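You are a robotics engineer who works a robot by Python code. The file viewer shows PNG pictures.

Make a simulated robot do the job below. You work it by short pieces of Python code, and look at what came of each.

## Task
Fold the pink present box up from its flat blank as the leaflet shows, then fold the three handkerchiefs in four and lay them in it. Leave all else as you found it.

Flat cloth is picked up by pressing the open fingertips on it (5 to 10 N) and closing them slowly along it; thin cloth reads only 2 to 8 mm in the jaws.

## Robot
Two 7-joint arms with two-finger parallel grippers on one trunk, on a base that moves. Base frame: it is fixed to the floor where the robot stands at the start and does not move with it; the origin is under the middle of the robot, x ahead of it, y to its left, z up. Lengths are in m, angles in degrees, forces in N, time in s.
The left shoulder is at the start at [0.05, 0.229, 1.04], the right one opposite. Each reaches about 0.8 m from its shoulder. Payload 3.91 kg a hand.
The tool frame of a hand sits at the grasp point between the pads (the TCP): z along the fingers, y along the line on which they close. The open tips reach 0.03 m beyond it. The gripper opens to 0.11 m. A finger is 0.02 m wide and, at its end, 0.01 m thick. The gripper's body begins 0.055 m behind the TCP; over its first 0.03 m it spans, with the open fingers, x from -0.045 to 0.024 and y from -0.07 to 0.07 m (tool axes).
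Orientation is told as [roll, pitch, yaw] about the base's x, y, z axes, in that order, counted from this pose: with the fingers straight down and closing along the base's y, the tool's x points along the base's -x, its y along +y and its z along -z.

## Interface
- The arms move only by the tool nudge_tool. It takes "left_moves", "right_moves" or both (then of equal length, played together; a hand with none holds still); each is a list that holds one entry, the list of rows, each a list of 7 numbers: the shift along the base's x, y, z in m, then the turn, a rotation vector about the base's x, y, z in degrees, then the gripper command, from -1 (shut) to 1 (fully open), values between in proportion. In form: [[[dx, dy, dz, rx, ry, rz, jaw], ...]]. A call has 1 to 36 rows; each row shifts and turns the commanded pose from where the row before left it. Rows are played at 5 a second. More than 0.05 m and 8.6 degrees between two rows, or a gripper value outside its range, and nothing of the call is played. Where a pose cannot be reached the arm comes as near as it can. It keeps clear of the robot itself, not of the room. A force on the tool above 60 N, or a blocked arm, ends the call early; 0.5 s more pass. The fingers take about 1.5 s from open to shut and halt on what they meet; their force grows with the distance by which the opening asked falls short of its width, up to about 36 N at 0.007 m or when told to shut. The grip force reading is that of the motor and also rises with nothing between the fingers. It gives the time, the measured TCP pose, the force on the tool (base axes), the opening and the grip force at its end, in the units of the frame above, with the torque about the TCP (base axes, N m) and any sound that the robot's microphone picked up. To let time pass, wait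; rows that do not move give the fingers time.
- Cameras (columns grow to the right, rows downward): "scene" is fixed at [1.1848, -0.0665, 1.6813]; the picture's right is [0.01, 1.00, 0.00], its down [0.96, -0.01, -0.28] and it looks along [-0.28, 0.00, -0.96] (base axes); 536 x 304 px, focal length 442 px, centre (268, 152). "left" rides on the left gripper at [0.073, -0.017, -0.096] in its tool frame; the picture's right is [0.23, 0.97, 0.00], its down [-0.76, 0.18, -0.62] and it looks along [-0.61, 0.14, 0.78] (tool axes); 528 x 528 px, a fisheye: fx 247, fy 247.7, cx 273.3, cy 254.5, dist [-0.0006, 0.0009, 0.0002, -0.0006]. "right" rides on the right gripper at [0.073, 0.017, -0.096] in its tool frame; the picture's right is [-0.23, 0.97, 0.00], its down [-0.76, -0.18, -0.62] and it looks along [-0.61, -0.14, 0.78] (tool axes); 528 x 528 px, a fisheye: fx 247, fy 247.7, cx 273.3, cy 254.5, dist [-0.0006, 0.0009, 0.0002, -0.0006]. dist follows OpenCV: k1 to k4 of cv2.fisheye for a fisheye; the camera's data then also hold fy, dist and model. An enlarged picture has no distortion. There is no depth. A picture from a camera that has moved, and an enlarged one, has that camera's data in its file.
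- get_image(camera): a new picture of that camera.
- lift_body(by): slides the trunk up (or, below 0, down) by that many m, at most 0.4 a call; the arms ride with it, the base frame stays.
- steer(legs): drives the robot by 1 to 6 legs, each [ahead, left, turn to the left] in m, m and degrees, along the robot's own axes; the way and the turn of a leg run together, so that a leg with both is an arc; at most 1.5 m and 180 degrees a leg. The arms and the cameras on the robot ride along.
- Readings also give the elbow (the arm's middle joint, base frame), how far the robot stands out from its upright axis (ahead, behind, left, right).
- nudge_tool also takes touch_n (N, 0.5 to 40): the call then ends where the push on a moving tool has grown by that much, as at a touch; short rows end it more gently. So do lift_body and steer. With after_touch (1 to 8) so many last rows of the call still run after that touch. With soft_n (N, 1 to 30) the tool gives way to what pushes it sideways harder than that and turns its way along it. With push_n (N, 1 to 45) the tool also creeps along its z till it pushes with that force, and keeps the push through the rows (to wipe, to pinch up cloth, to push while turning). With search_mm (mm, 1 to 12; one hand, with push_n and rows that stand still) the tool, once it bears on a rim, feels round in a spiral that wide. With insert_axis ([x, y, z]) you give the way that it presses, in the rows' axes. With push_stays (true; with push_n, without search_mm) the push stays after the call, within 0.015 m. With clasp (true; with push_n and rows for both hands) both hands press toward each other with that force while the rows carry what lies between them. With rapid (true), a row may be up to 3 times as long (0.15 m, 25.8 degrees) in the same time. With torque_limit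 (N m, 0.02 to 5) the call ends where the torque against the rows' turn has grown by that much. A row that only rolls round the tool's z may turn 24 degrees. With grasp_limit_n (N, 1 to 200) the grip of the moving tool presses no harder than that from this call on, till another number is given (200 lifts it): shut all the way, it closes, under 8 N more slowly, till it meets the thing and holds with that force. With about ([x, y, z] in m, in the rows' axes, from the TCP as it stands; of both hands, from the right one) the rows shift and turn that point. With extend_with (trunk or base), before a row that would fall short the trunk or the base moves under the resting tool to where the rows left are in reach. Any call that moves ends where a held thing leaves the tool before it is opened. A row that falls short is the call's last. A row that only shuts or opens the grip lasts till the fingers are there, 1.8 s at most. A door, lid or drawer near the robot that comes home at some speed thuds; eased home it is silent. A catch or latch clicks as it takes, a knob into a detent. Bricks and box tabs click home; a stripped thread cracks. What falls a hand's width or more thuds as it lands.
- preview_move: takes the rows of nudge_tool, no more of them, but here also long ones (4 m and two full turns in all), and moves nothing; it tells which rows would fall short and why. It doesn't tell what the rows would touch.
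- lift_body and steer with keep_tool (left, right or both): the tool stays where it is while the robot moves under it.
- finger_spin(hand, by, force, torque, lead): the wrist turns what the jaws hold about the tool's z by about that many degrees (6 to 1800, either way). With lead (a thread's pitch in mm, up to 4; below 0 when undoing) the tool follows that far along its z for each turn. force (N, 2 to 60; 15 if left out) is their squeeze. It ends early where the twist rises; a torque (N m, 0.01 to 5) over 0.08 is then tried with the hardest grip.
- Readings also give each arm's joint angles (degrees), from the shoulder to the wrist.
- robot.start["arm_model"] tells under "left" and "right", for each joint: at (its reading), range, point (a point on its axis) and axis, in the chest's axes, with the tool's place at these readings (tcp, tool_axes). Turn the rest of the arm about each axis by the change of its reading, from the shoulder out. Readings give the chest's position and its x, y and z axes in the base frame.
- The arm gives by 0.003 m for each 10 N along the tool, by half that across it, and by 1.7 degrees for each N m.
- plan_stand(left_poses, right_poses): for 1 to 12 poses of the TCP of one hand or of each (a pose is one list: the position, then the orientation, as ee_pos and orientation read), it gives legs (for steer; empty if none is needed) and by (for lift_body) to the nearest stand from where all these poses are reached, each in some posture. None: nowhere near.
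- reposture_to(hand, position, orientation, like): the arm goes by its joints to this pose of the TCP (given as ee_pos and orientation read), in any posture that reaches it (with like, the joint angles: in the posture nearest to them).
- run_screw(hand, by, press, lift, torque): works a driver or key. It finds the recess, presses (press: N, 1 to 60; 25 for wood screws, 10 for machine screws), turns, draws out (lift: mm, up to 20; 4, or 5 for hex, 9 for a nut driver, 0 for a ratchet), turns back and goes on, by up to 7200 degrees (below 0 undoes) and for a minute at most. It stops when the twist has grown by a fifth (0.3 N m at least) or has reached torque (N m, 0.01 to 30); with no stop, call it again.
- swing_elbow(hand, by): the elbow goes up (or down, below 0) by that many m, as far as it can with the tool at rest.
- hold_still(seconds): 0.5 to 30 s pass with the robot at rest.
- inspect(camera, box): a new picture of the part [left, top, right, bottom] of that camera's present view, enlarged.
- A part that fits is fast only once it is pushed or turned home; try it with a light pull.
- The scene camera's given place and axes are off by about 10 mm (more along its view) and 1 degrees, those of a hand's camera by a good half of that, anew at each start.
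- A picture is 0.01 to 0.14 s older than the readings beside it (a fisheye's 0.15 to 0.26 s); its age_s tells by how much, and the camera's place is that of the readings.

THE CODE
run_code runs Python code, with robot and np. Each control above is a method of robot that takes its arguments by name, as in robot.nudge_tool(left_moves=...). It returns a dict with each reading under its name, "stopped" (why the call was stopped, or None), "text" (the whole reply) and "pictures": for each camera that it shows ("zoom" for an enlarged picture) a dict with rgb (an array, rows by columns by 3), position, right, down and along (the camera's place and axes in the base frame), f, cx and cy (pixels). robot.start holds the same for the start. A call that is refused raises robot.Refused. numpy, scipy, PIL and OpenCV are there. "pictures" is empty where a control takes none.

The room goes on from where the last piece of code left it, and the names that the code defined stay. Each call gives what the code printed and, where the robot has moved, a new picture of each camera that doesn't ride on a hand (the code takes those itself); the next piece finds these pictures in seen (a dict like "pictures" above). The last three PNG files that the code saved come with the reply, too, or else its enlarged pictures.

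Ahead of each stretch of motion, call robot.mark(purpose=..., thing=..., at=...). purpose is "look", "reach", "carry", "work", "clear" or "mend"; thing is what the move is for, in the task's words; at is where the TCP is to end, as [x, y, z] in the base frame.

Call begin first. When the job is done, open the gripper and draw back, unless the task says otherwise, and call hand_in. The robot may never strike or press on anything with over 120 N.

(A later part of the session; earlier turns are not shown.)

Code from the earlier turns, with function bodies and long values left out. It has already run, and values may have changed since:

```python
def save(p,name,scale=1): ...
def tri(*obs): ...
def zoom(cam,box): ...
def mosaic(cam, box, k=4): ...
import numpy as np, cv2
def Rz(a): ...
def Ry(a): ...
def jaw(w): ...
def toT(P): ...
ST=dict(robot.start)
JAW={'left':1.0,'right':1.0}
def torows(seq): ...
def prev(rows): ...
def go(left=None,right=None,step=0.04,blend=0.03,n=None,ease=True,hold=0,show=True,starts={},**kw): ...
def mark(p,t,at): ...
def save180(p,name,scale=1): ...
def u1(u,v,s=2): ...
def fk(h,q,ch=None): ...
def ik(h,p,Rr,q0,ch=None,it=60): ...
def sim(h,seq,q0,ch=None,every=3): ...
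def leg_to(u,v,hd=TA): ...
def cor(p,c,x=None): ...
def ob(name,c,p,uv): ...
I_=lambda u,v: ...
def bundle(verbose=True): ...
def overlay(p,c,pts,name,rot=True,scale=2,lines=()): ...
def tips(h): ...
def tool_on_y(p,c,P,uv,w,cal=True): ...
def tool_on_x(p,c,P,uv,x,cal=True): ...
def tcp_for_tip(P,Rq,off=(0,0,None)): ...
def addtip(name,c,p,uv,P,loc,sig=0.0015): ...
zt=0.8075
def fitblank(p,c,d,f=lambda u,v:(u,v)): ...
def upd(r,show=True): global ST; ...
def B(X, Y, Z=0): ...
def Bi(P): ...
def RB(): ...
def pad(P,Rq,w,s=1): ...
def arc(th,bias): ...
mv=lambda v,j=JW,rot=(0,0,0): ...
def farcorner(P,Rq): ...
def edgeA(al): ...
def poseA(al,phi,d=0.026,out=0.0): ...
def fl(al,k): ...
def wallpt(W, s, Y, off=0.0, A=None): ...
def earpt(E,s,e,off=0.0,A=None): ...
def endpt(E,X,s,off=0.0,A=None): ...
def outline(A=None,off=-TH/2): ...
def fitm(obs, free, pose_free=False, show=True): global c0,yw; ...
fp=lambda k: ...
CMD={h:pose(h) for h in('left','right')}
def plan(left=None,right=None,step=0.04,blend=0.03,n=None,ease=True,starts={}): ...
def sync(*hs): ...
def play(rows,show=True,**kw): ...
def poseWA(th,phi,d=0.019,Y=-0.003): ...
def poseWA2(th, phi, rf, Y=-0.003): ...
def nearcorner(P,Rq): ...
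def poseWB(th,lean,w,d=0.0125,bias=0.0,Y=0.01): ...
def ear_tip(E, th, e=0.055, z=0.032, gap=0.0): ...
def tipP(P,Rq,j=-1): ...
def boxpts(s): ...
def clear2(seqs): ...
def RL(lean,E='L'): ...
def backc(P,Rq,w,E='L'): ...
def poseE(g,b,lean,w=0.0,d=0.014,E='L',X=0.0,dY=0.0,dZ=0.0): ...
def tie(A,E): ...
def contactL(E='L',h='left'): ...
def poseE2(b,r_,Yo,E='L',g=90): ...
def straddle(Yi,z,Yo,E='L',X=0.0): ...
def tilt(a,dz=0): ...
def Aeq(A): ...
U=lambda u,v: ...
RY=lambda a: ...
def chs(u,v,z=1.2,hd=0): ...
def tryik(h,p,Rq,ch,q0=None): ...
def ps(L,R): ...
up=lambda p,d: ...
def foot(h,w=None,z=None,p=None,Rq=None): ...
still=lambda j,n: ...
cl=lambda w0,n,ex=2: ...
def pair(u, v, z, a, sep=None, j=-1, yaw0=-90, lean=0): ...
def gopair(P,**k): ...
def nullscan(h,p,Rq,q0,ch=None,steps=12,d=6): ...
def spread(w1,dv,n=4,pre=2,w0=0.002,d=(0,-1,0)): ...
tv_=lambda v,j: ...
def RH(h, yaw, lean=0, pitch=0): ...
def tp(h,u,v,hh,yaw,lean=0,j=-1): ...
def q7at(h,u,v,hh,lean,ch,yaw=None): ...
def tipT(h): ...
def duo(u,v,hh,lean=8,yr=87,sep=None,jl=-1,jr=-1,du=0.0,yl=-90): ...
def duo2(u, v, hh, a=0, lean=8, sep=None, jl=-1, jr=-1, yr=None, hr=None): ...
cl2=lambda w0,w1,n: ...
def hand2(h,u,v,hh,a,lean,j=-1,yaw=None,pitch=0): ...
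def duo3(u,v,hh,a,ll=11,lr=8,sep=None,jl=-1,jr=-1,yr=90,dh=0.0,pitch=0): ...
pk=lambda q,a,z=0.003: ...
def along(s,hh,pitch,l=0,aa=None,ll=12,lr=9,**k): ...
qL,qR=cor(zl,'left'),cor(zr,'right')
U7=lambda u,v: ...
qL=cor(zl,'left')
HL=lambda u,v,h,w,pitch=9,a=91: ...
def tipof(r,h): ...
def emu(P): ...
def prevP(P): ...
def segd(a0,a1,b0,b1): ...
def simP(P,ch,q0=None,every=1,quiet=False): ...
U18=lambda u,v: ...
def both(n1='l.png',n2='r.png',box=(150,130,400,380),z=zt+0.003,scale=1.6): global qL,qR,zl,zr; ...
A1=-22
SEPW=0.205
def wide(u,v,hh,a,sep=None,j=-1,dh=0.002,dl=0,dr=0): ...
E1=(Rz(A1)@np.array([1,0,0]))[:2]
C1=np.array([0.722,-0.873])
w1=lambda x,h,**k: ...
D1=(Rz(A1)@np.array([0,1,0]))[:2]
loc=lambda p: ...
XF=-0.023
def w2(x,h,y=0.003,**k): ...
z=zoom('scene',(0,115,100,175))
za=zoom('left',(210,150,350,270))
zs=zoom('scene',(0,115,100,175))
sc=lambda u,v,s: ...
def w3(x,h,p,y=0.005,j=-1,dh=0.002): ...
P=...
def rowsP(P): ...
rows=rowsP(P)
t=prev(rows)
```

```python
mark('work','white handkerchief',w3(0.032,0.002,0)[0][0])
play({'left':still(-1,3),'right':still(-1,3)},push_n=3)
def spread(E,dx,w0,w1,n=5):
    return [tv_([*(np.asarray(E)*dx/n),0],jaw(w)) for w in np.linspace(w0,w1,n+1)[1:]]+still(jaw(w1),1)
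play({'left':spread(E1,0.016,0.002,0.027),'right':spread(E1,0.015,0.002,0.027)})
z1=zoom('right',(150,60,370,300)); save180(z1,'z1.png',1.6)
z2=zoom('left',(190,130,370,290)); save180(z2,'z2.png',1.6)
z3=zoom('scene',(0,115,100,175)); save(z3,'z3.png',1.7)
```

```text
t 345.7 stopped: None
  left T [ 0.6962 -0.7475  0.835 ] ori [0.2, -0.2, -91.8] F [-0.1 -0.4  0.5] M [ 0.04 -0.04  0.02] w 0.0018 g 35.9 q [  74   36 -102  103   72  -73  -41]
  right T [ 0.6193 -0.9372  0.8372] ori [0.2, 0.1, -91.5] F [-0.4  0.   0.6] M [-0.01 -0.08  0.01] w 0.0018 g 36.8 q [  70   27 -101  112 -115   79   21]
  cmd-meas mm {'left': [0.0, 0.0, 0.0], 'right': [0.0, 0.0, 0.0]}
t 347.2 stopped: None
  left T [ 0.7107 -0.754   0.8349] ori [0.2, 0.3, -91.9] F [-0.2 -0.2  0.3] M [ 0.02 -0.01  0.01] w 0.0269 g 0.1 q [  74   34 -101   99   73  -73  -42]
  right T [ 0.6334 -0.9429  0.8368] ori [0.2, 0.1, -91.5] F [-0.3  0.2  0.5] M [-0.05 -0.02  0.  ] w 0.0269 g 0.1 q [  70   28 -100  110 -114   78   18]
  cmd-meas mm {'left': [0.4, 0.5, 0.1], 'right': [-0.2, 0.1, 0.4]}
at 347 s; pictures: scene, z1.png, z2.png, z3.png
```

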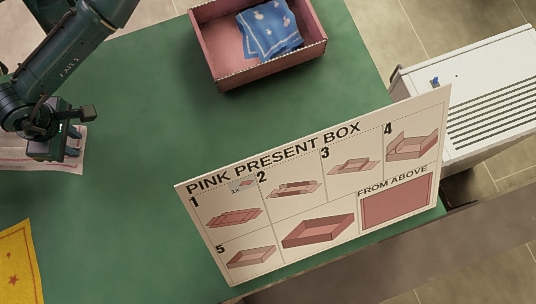

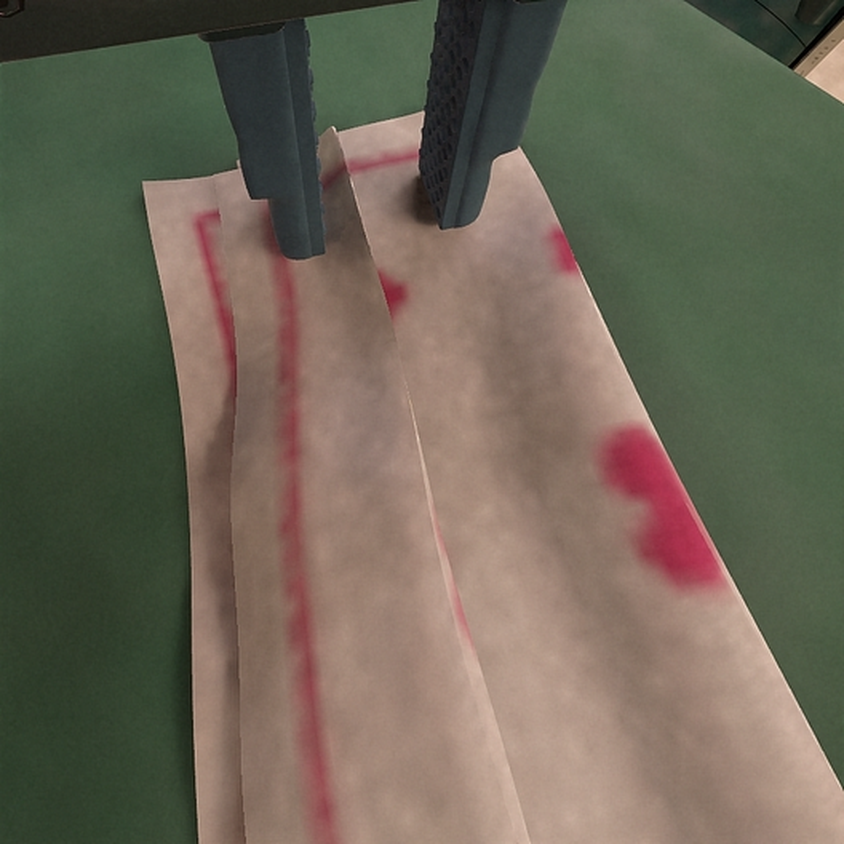

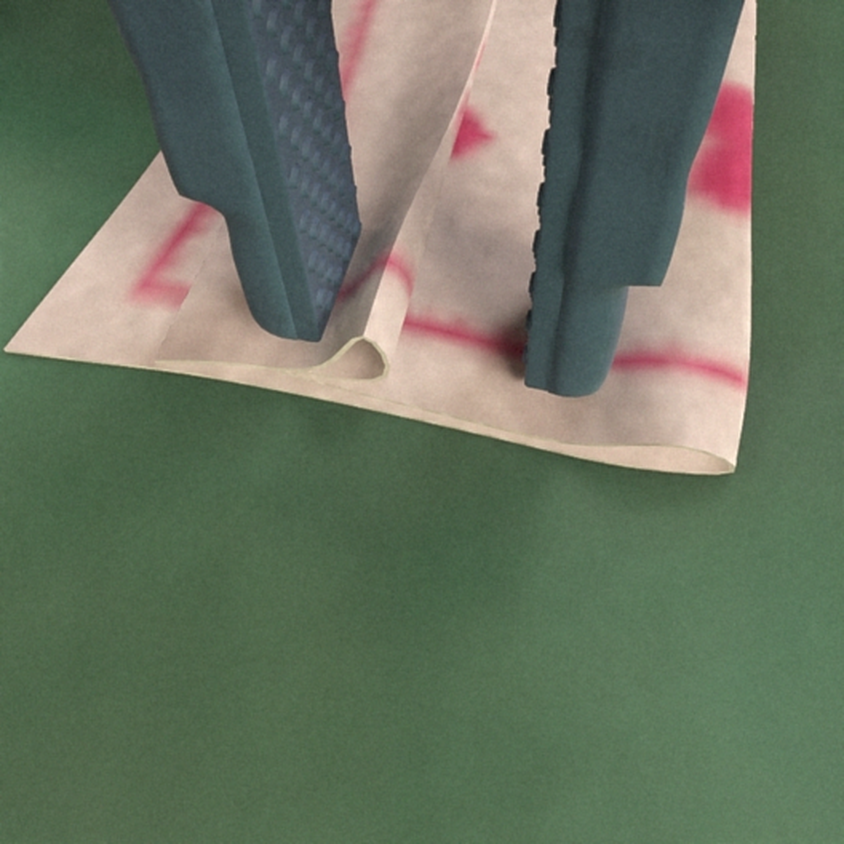

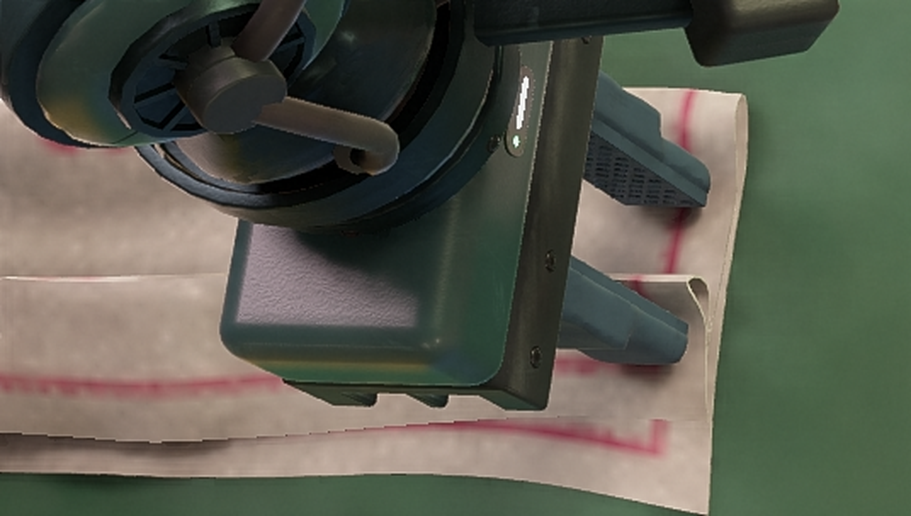

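```python
j=jaw(0.027)
play({'left':still(j,5),'right':still(j,5)},push_n=4)
play({'left':spread(E1,0.0115,0.027,0.050,4),'right':spread(E1,0.0115,0.027,0.050,4)})
z1=zoom('right',(150,60,370,300)); save180(z1,'z1.png',1.6)
z2=zoom('left',(190,130,370,290)); save180(z2,'z2.png',1.6)
z3=zoom('scene',(0,125,100,185)); save(z3,'z3.png',1.7)
```

```text
t 348.4 stopped: None
  left T [ 0.7104 -0.754   0.8338] ori [0.3, 0.4, -91.9] F [-0.7  0.4  4.4] M [ 0.05 -0.04  0.02] w 0.0269 g 0.1 q [  74   33 -101   99   72  -73  -42]
  right T [ 0.633  -0.9428  0.8361] ori [0.4, 0.1, -91.5] F [-0.5 -0.2  4.3] M [-0.11 -0.07 -0.01] w 0.0269 g 0.0 q [  70   28 -100  110 -115   78   18]
  cmd-meas mm {'left': [0.0, 0.0, 0.0], 'right': [0.0, 0.0, 0.0]}
t 349.5 stopped: None
  left T [ 0.7212 -0.7585  0.8336] ori [0.5, -0.1, -91.9] F [-0.8  0.3  4.6] M [ 0.01 -0.08  0.01] w 0.0504 g 0.0 q [  74   32 -100   96   73  -73  -44]
  right T [ 0.6437 -0.9469  0.8363] ori [0.3, 0.0, -91.6] F [-0.8  0.3  3.1] M [-0.08 -0.07 -0.01] w 0.0495 g 0.0 q [  70   28 -100  109 -114   78   16]
  cmd-meas mm {'left': [-0.1, 0.2, 0.2], 'right': [0.0, -0.2, -0.2]}
at 350 s; pictures: scene, z1.png, z2.png, z3.png
```

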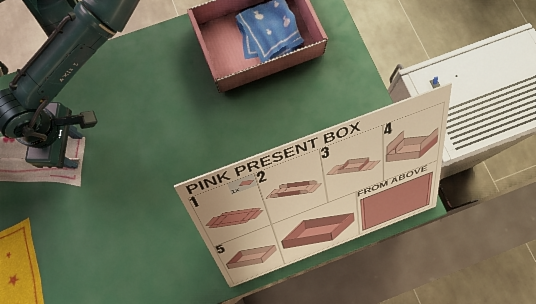

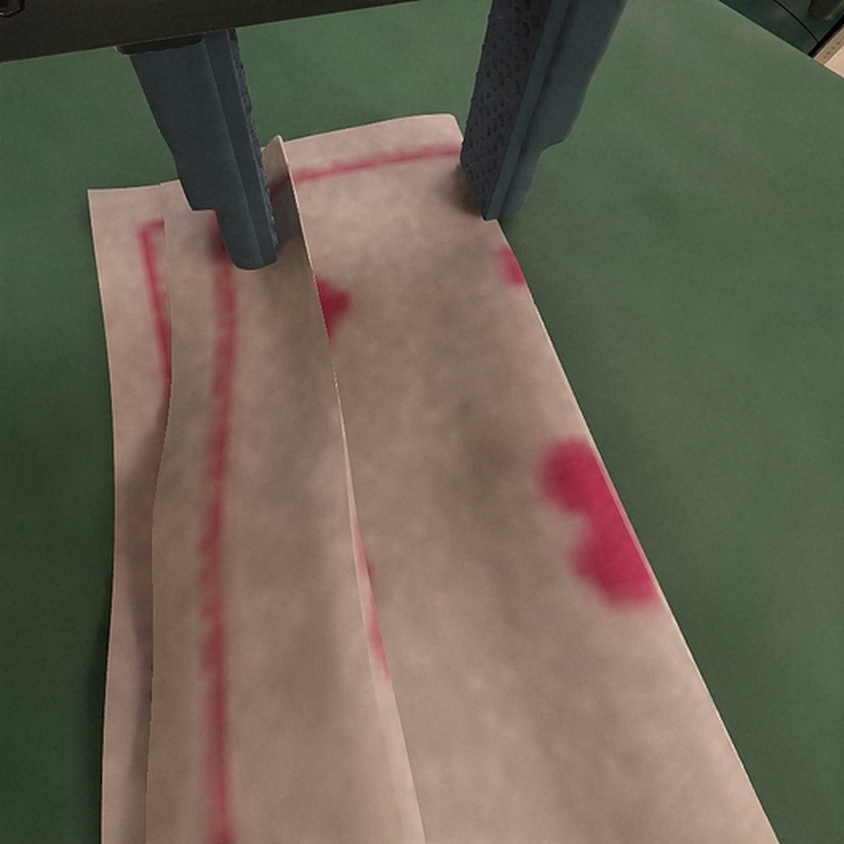

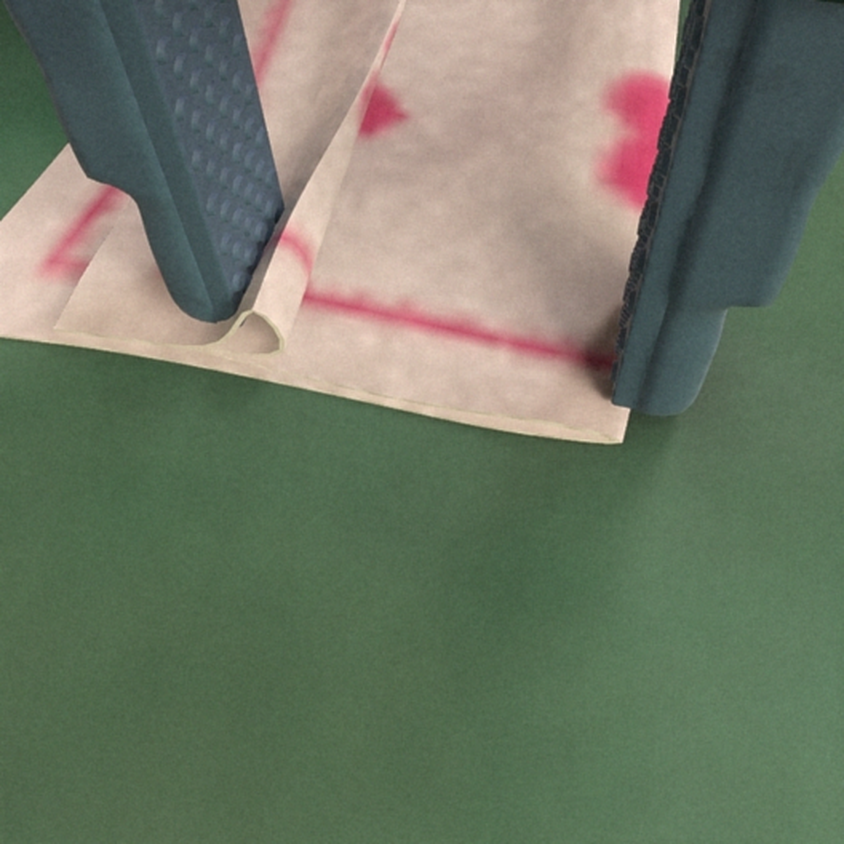

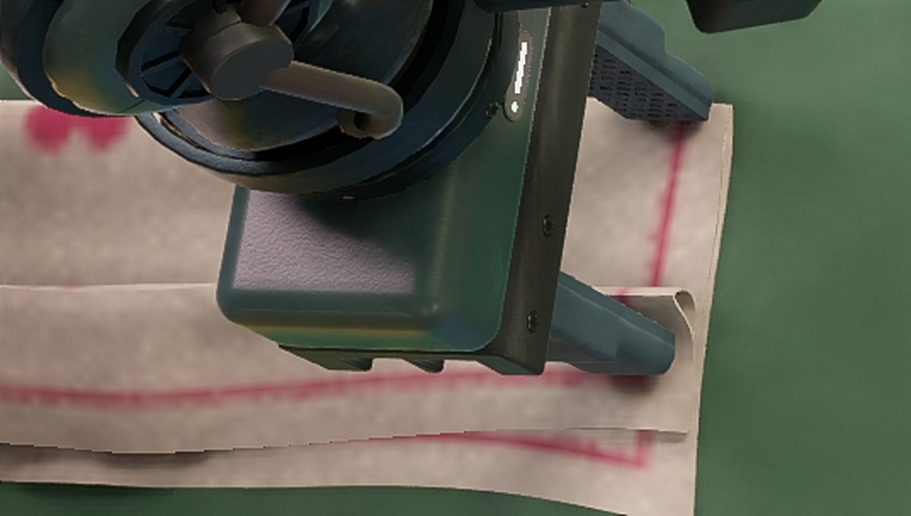

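```python
E13=np.r_[E1,0]
def looppinch(h):
    t=tipT(h); w0=ST[h+'_width']; O=t+(w0/2+0.005)*E13+np.array([0,0,0.0003]); W=[]
    for w,p in ((w0,5),(0.042,5),(0.034,5),(0.026,5),(0.018,5),(0.010,4),(0.002,3),(0.002,3),(0.002,3)):
        c=O-(w/2+0.005)*(Rz(A1)@Ry(p)@np.array([1,0,0]))
        W.append(hand2(h,*c,A1,0,jaw(w) if w>0.003 else -1,-90,p))
    return W
P=list(zip(looppinch('left'),looppinch('right')))
rows=rowsP(P); print(prev(rows))
mark('mend','white handkerchief',P[-1][0][0])
play(rows,grasp_limit_n=30)
z1=zoom('right',(150,60,370,300)); save180(z1,'z1.png',1.6)
z2=zoom('left',(190,130,370,290)); save180(z2,'z2.png',1.6)
```

```text
every row is in reach
t 351.4 stopped: None
  left T [ 0.7451 -0.7676  0.8344] ori [-3.2, -0.4, -91.5] F [-1.2  0.   4.5] M [ 0.04 -0.    0.02] w 0.0018 g 36.3 q [ 74  27 -99  86  79 -76 -50]
  right T [ 0.6675 -0.9557  0.8369] ori [-3.3, 0.0, -91.8] F [-0.7  0.1  2.4] M [0. 0. 0.] w 0.0018 g 35.6 q [  70   29  -98  103 -108   77    9]
  cmd-meas mm {'left': [-0.0, -0.6, -0.2], 'right': [-0.5, -0.6, -0.0]}
at 351 s; pictures: scene, z1.png, z2.png
```

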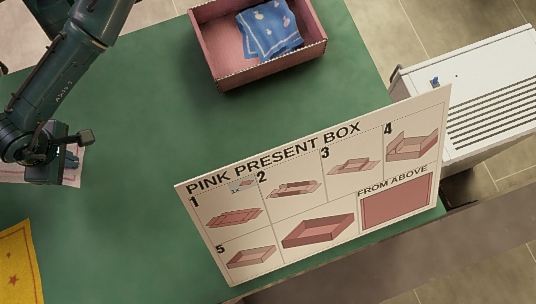

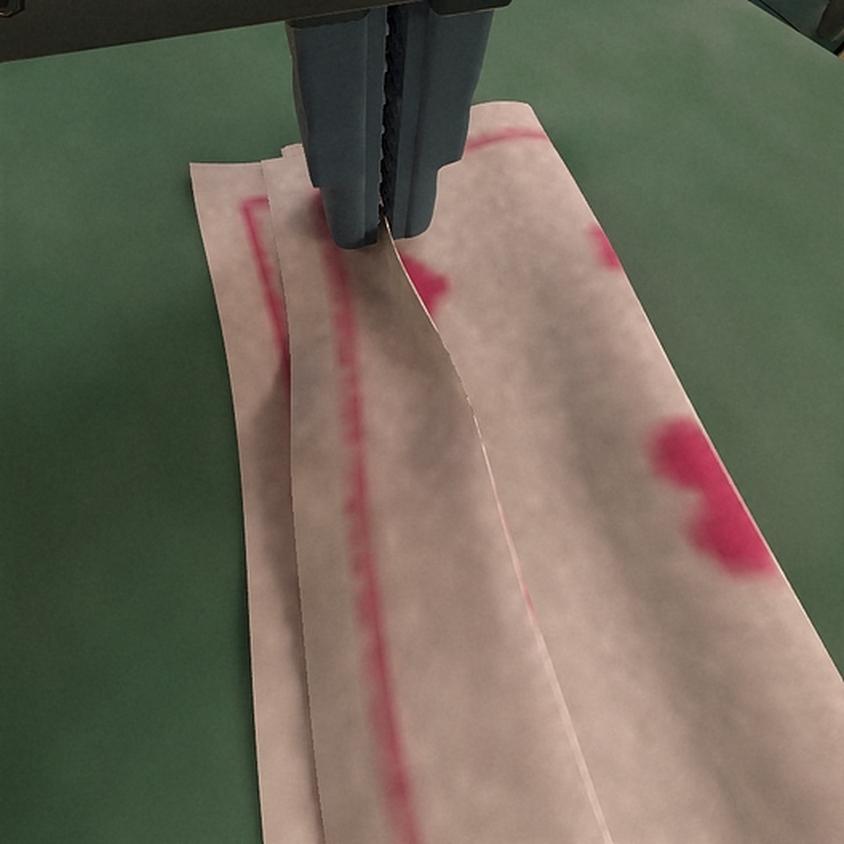

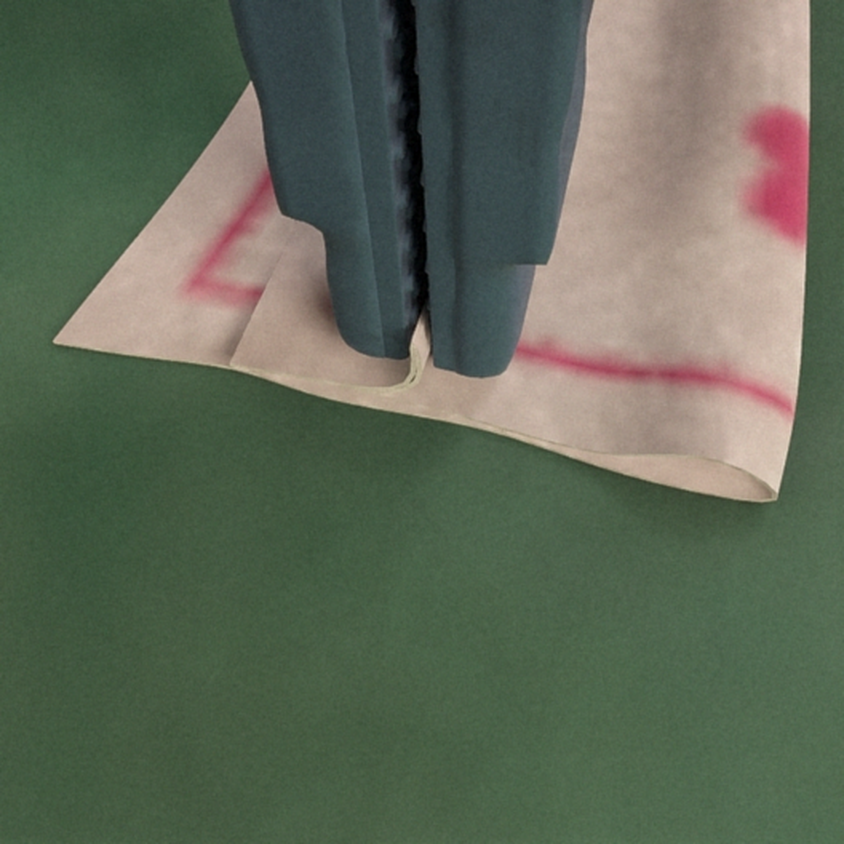

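```python
print(loc(tipT('left')),loc(tipT('right')))
def w4(xl,h,p=0,y=0.005,j=-1,dh=0.002):
    return w3(XF-xl,h,p,y,j,dh)
P=[w4(-0.025,0.025,2),w4(-0.05,0.07,0),w4(-0.09,0.10,0),w4(-0.13,0.095,0),w4(-0.158,0.075,0)]
rows,seqs=gopair(P,step=0.02,blend=0.03); print(len(rows['left']),prev(rows))
mark('mend','white handkerchief',P[-1][0][0])
play(rows); sync()
M=mosaic('scene',[0,40,134,200],4); save(M,'m.png',1.3)
both(box=(110,110,430,430))
```

```text
[-0.0195  0.1062] [-0.021  -0.0971]
13 every row is in reach
t 354.5 stopped: None
  left T [ 0.6162 -0.7146  0.9058] ori [-0.3, -0.3, -91.5] F [-0.  -0.3  0.2] M [0.05 0.01 0.02] w 0.0018 g 35.4 q [ 79  49 -99 127  74 -80 -32]
  right T [ 0.539  -0.9042  0.9081] ori [-0.5, 0.0, -91.7] F [-0.2  0.2  0. ] M [-0.03 -0.01  0.  ] w 0.0018 g 35.7 q [  74   20  -98  128 -110   88   40]
  cmd-meas mm {'left': [-0.4, 0.4, 1.7], 'right': [-0.0, -0.1, 1.4]}
at 354 s; pictures: scene, m.png, l.png, r.png
```

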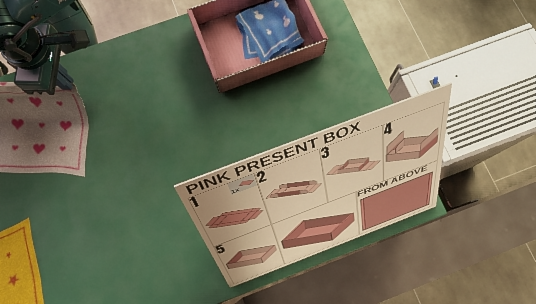

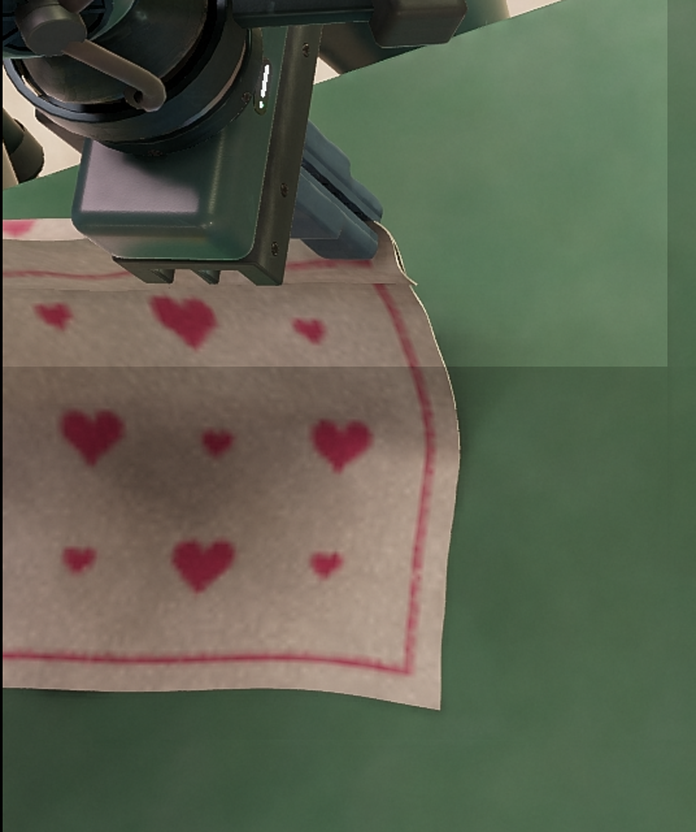

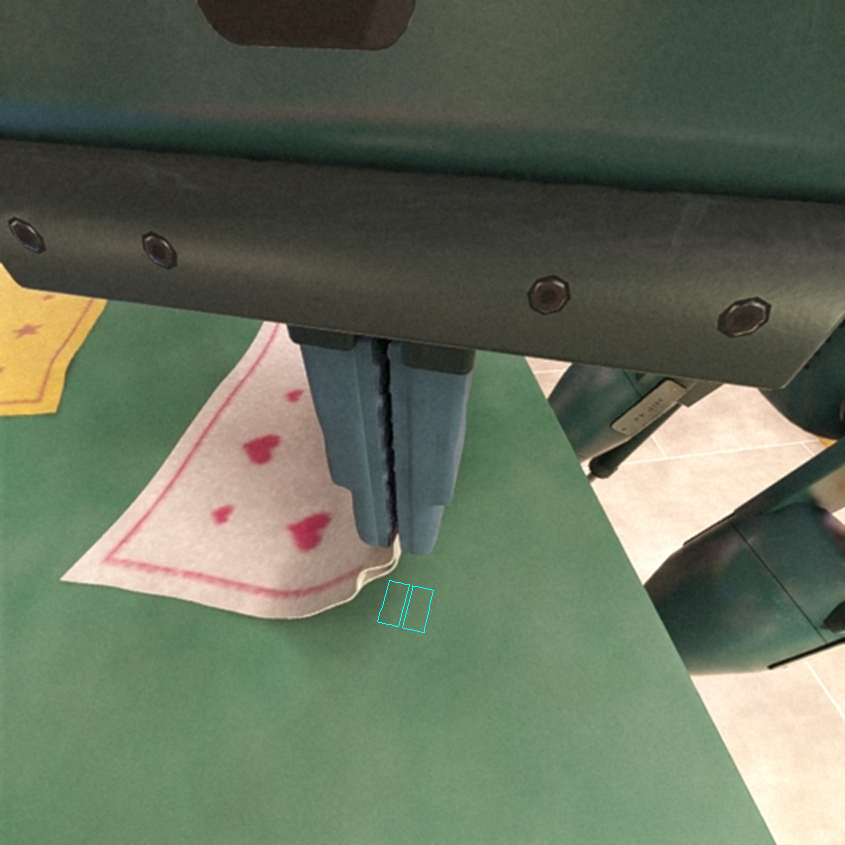

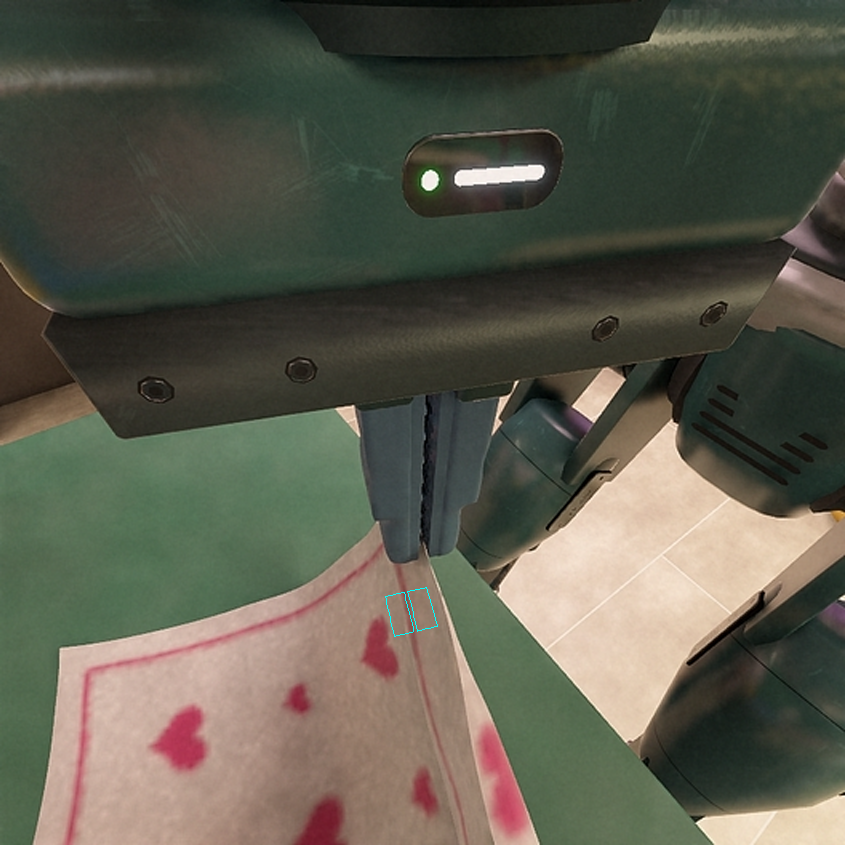

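```python
a=pk(qL,U(61,580),0.002); b=pk(qR,U(60,648),0.002); print(loc(a),loc(b))
xf=(loc(a)[0]+loc(b)[0])/2; yc=(loc(a)[1]+loc(b)[1])/2; print(xf,yc)
j=jaw(0.036)
P=[w4(-0.172,0.048),w4(-0.186,0.022),w4(-0.190,0.012)]
rows,seqs=gopair(P,step=0.018,blend=0.02)
P2=[w4(-0.191,0.012,j=jaw(0.012)),w4(-0.192,0.014,j=jaw(0.022)),w4(-0.192,0.026,j=jaw(0.03)),w4(-0.187,0.045,j=j),w4(-0.168,0.058,j=j),w4(-0.145,0.056,y=yc,j=j),w4(xf-0.130,0.045,y=yc,j=j),w4(xf-0.124,0.035,y=yc,j=j),w4(xf-0.124,0.030,y=yc,j=j)]
r2={'left':torows([P[-1][0]]+[p[0] for p in P2]),'right':torows([P[-1][1]]+[p[1] for p in P2])}
rows={h:rows[h]+r2[h] for h in rows}; t=prev(rows); print(t)
if 'every row' in t:
    mark('mend','white handkerchief',P2[-1][0][0])
    play(rows)
    both(box=(110,110,430,430))
    M=mosaic('scene',[0,40,134,200],4); save(M,'m.png',1.3)
```

```text
[0.0025 0.1322] [-0.0001 -0.1164]
0.0012000000000000001 0.007900000000000004
every row is in reach
t 358.0 stopped: None
  left T [ 0.6497 -0.7243  0.8623] ori [0.1, 0.1, -91.6] F [-0.  -0.3  0.1] M [0.05 0.   0.01] w 0.0357 g 0.1 q [  75   44 -101  117   70  -76  -35]
  right T [ 0.5731 -0.9151  0.8647] ori [0.3, -0.1, -91.9] F [-0.3  0.2  0.3] M [-0.03 -0.04  0.01] w 0.0357 g 0.1 q [  71   23 -101  120 -115   84   33]
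  cmd-meas mm {'left': [-0.2, -0.4, 0.2], 'right': [-0.4, 0.4, -0.2]}
at 358 s; pictures: scene, l.png, r.png, m.png
```

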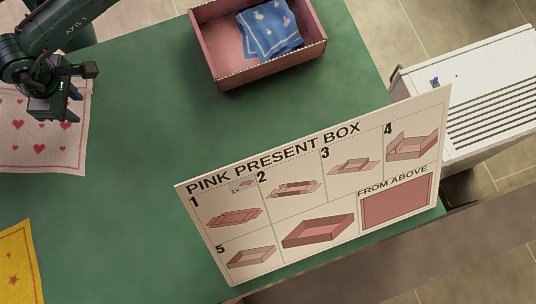

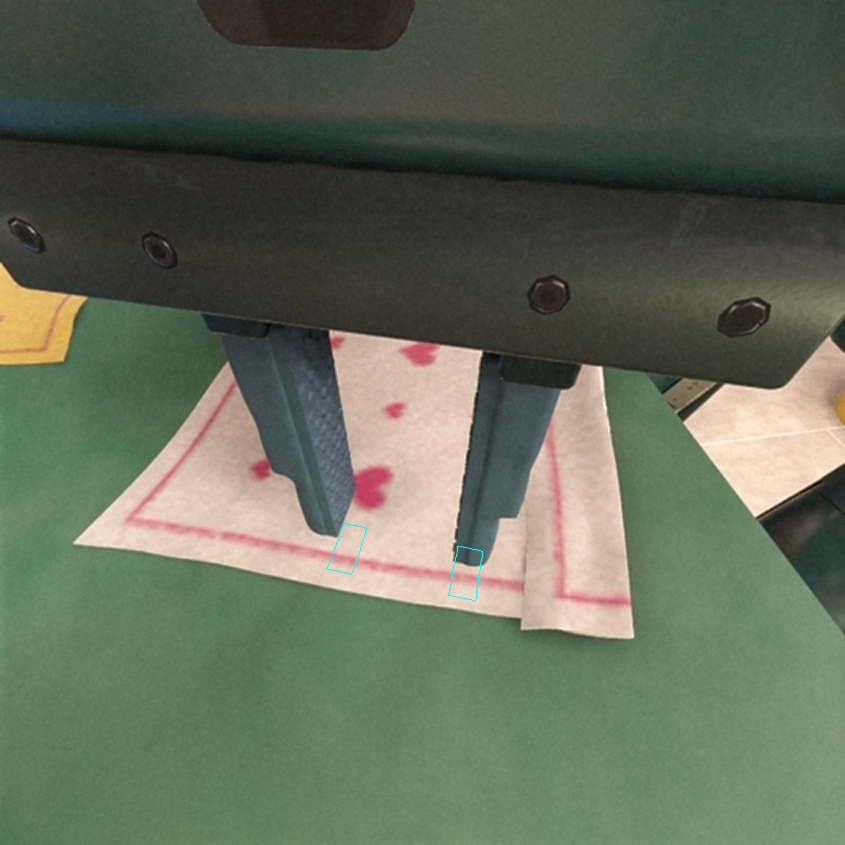

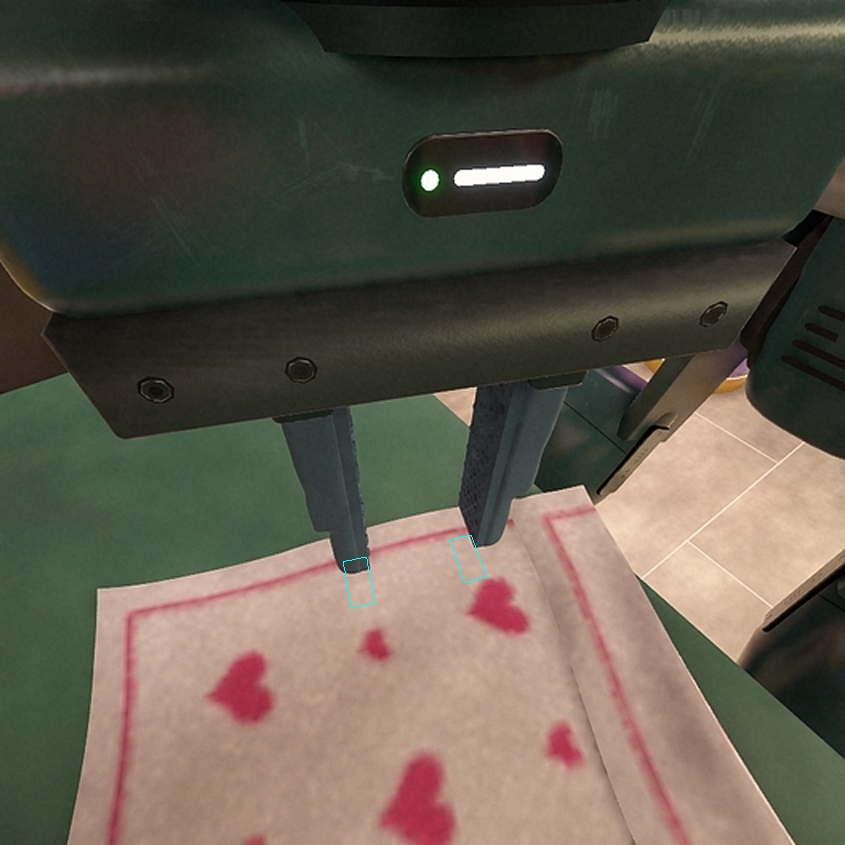

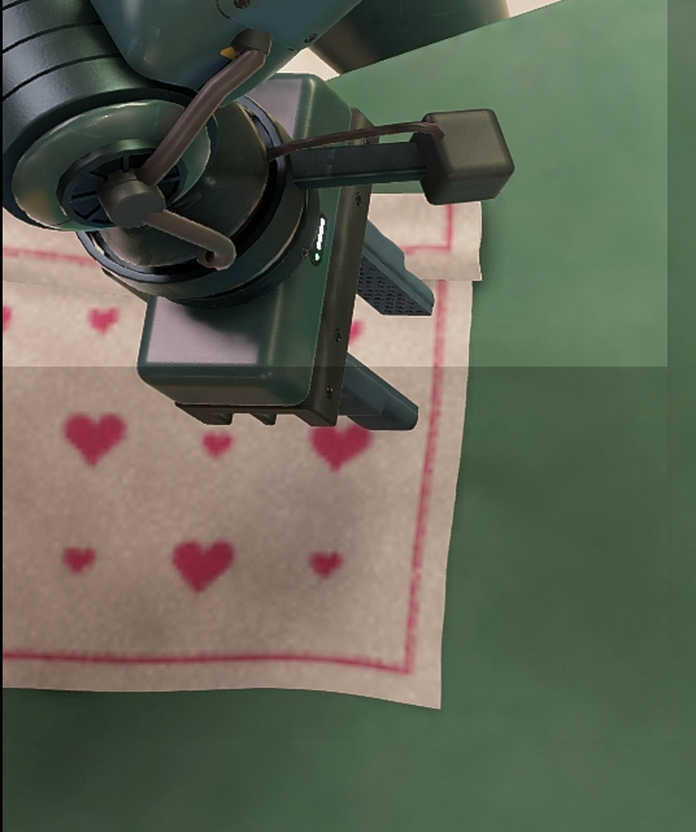

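```python
for a in [(74,543),(261,469),(373,486),(633,637),(521,629),(400,598)]: print('L',a,loc(pk(qL,U(*a),0.0015)))
for a in [(98,588),(241,688),(374,645),(498,606),(583,486),(400,518)]: print('R',a,loc(pk(qR,U(*a),0.0035)))
print(loc(tipT('left')),loc(tipT('right')))
```

```text
L (74, 543) [0.0041 0.1323]
L (261, 469) [-0.0509  0.082 ]
L (373, 486) [-0.1012  0.08  ]
L (633, 637) [-0.2032  0.1209]
L (521, 629) [-0.1668  0.1266]
L (400, 598) [-0.1243  0.1253]
R (98, 588) [-0.0007 -0.1152]
R (241, 688) [-0.0545 -0.0654]
R (374, 645) [-0.101  -0.0688]
R (498, 606) [-0.1496 -0.0721]
R (583, 486) [-0.2083 -0.1171]
R (400, 518) [-0.1222 -0.1196]
[-0.1227  0.1108] [-0.1221 -0.0948]
at 358 s; pictures: none, as the robot has not moved
```

```python
def hl(h,x,y,hh,j=-1,p=0,a=None):
    a=A1 if a is None else a
    return hand2(h,*(C1+x*E1+y*D1),hh,a,0,j,-90,p)
L=[hl('left',-0.1235,0.106,0.006,j)]; R=[hl('right',-0.1245,-0.1005,0.008,j)]
mark('reach','white handkerchief',L[-1][0])
go(L,R,n=3,show=False)
mark('work','white handkerchief',L[-1][0]-[0,0,0.006])
play({'left':still(j,4),'right':still(j,4)},push_n=7)
r=play({'left':cl2(0.036,0.016,4),'right':cl2(0.036,0.016,4)},push_n=7,grasp_limit_n=30)
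both(box=(110,110,430,430))
```

```text
t 360.1 stopped: None
  left T [ 0.6473 -0.7286  0.8319] ori [0.3, 0.2, -91.6] F [-1.   1.2  8.2] M [ 0.09 -0.02  0.03] w 0.0354 g 0.1 q [  71   42 -102  114   66  -73  -35]
  right T [ 0.5689 -0.919   0.8345] ori [0.2, 0.1, -91.9] F [ 0.5 -1.3  7.7] M [0.01 0.1  0.01] w 0.0354 g 0.1 q [  68   24 -104  118 -119   81   32]
  cmd-meas mm {'left': [0.0, 0.0, 0.0], 'right': [0.0, 0.0, 0.0]}
t 362.7 stopped: None
  left T [ 0.6476 -0.7291  0.8319] ori [0.5, 0.1, -91.6] F [ 0.8 -0.3  6.8] M [ 0.1  -0.01  0.  ] w 0.0018 g 36.0 q [  71   42 -102  114   66  -73  -35]
  right T [ 0.569  -0.9188  0.8344] ori [0.1, 0.1, -91.8] F [ 0.  -1.4  7.9] M [-0.02 -0.02  0.  ] w 0.0018 g 36.2 q [  68   24 -104  118 -119   81   32]
  cmd-meas mm {'left': [0.0, 0.0, 0.0], 'right': [0.0, 0.0, 0.0]}
at 363 s; pictures: scene, l.png, r.png
```

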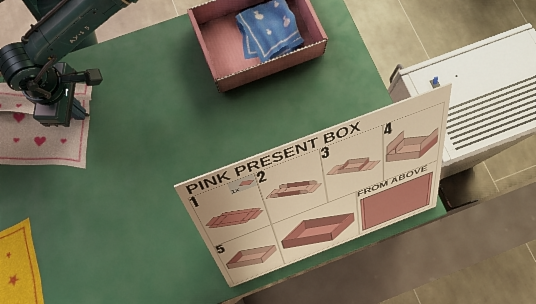

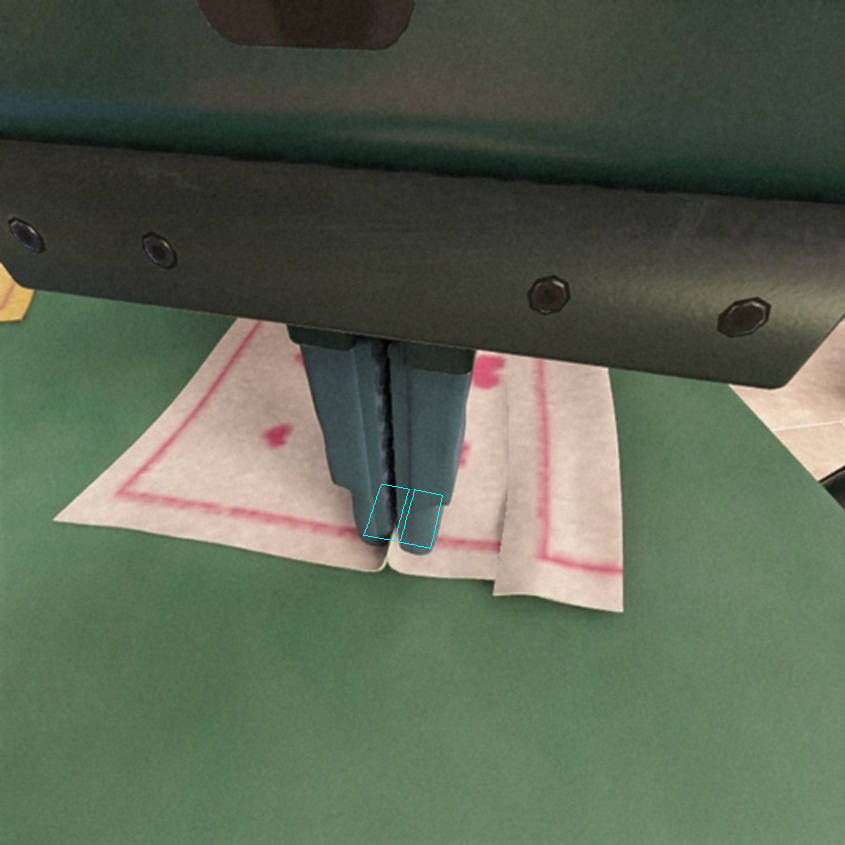

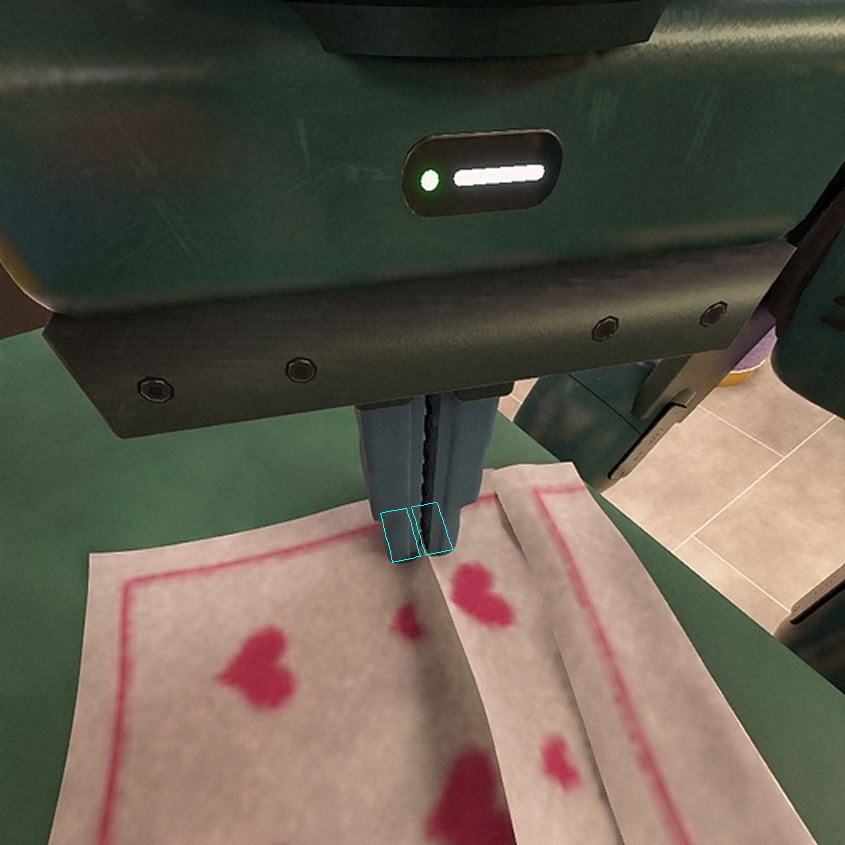

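```python
SEPW=0.2055
P=[w4(-0.123,0.03,y=0.003),w4(-0.115,0.10,y=0.003),w4(-0.10,0.15,y=0.003)]
rows,seqs=gopair(P,step=0.022,blend=0.03)
mark('work','white handkerchief',P[-1][0][0])
play(rows); sync()
both(box=(130,60,420,350))
M=mosaic('scene',[0,40,134,200],4); save(M,'m.png',1.3)
```

```text
t 365.0 stopped: None
  left T [ 0.6688 -0.7368  0.9793] ori [-0.4, 0.0, -91.9] F [ 0.  -0.2  0. ] M [0.04 0.02 0.01] w 0.0018 g 35.9 q [ 87  43 -92 118  87 -88 -37]
  right T [ 0.5921 -0.9287  0.982 ] ori [0.2, 0.0, -91.6] F [-0.1  0.1 -0.2] M [-0.   -0.01  0.  ] w 0.0018 g 35.7 q [ 82  27 -88 126 -96  93  30]
  cmd-meas mm {'left': [0.1, -0.7, 3.2], 'right': [-0.2, 0.7, 2.5]}
at 366 s; pictures: scene, l.png, r.png, m.png
```

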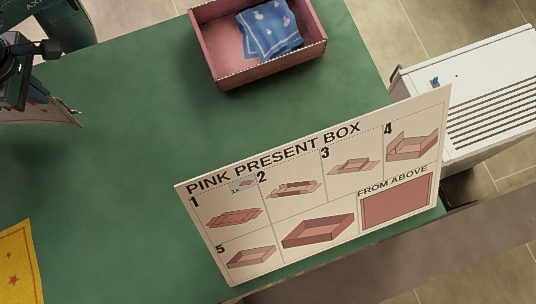

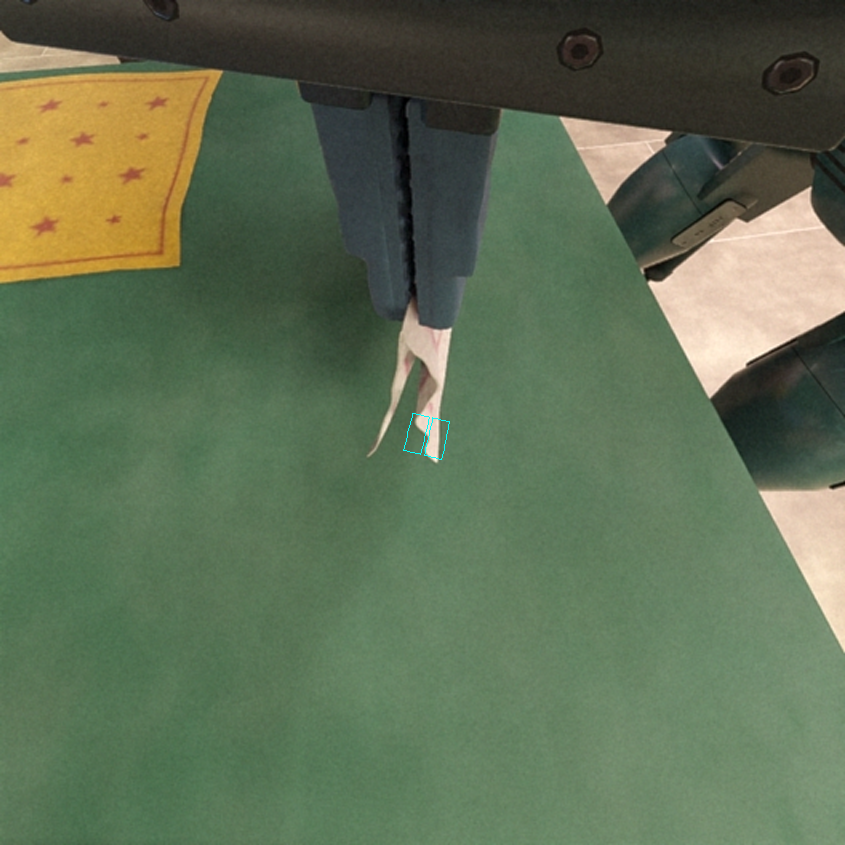

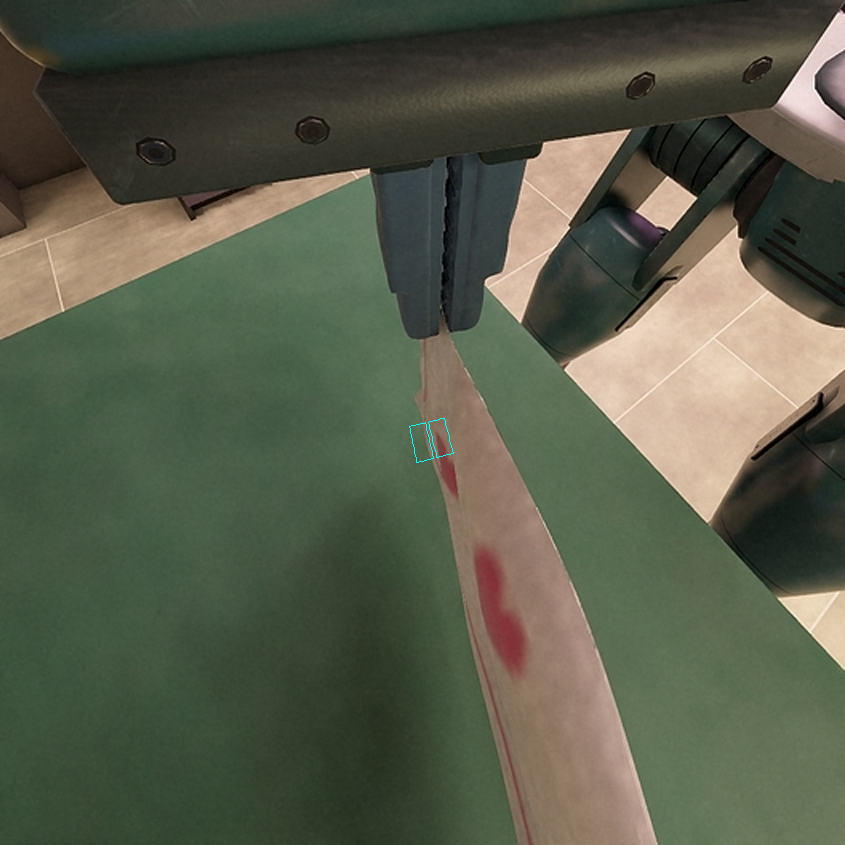

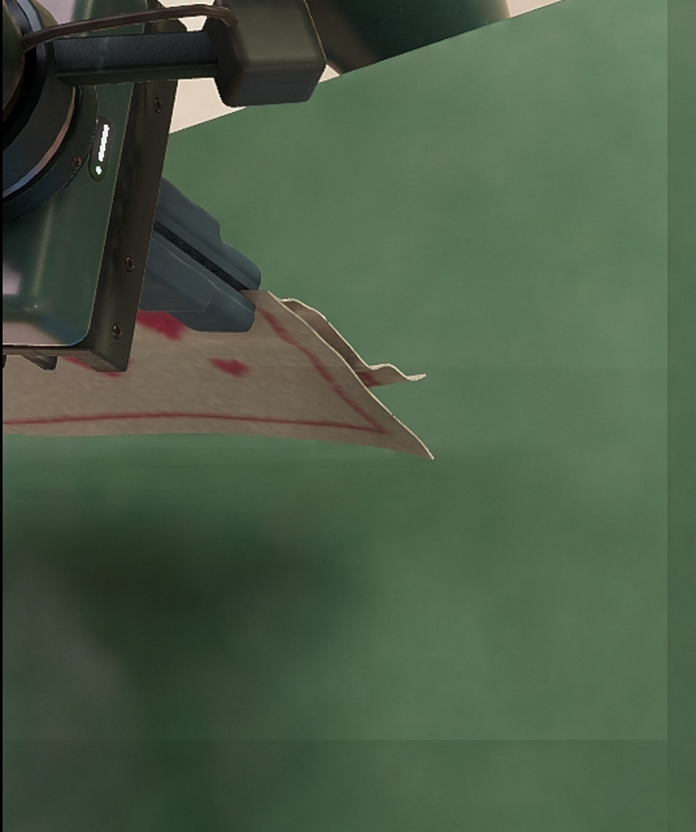

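```python
sc=lambda u,v,s:((u+.5)/s-.5,(v+.5)/s-.5)
for a,b in (((368,457),(433,459)),((437,462),(426,375))):
    X,e=tri((qL,*U(*a)),(cor(M,'scene'),*sc(*b,1.3))); X=toT(X); print(loc(X),round(X[2]-zt,4),e)
Y=0.05
P=[w4(-0.112,0.138,y=0.035),w4(-0.108,0.122,y=Y),w4(-0.065,0.101,4,y=Y),w4(-0.02,0.068,8,y=Y),w4(0.018,0.032,12,y=Y),w4(0.036,0.014,12,y=Y)]
rows,seqs=gopair(P,step=0.017,blend=0.025); t=prev(rows); print(len(rows['left']),t)
if 'every row' in t:
    mark('work','white handkerchief',P[-1][0][0])
    play(rows)
    both(box=(110,110,430,430))
    M=mosaic('scene',[0,70,134,230],4); save(M,'m.png',1.3)
```

```text
[-0.0823  0.1363] 0.046 [0.0034 0.0034]
[-0.1126  0.1329] 0.0531 [0.0033 0.0033]
17 every row is in reach
t 369.4 stopped: None
  left T [ 0.8168 -0.7464  0.8464] ori [-11.7, -0.2, -91.8] F [ 0.3 -0.3  0.3] M [0.02 0.02 0.  ] w 0.0018 g 35.3 q [ 75  16 -96  57  87 -85 -70]
  right T [ 0.7401 -0.9375  0.848 ] ori [-11.7, 0.0, -91.6] F [ 0.1  0.2 -0.3] M [-0.02 -0.    0.02] w 0.0018 g 35.9 q [ 70  20 -91  79 -95  81 -10]
  cmd-meas mm {'left': [0.7, -0.4, -0.4], 'right': [0.3, 0.2, -0.0]}
at 369 s; pictures: scene, l.png, r.png, m.png
```

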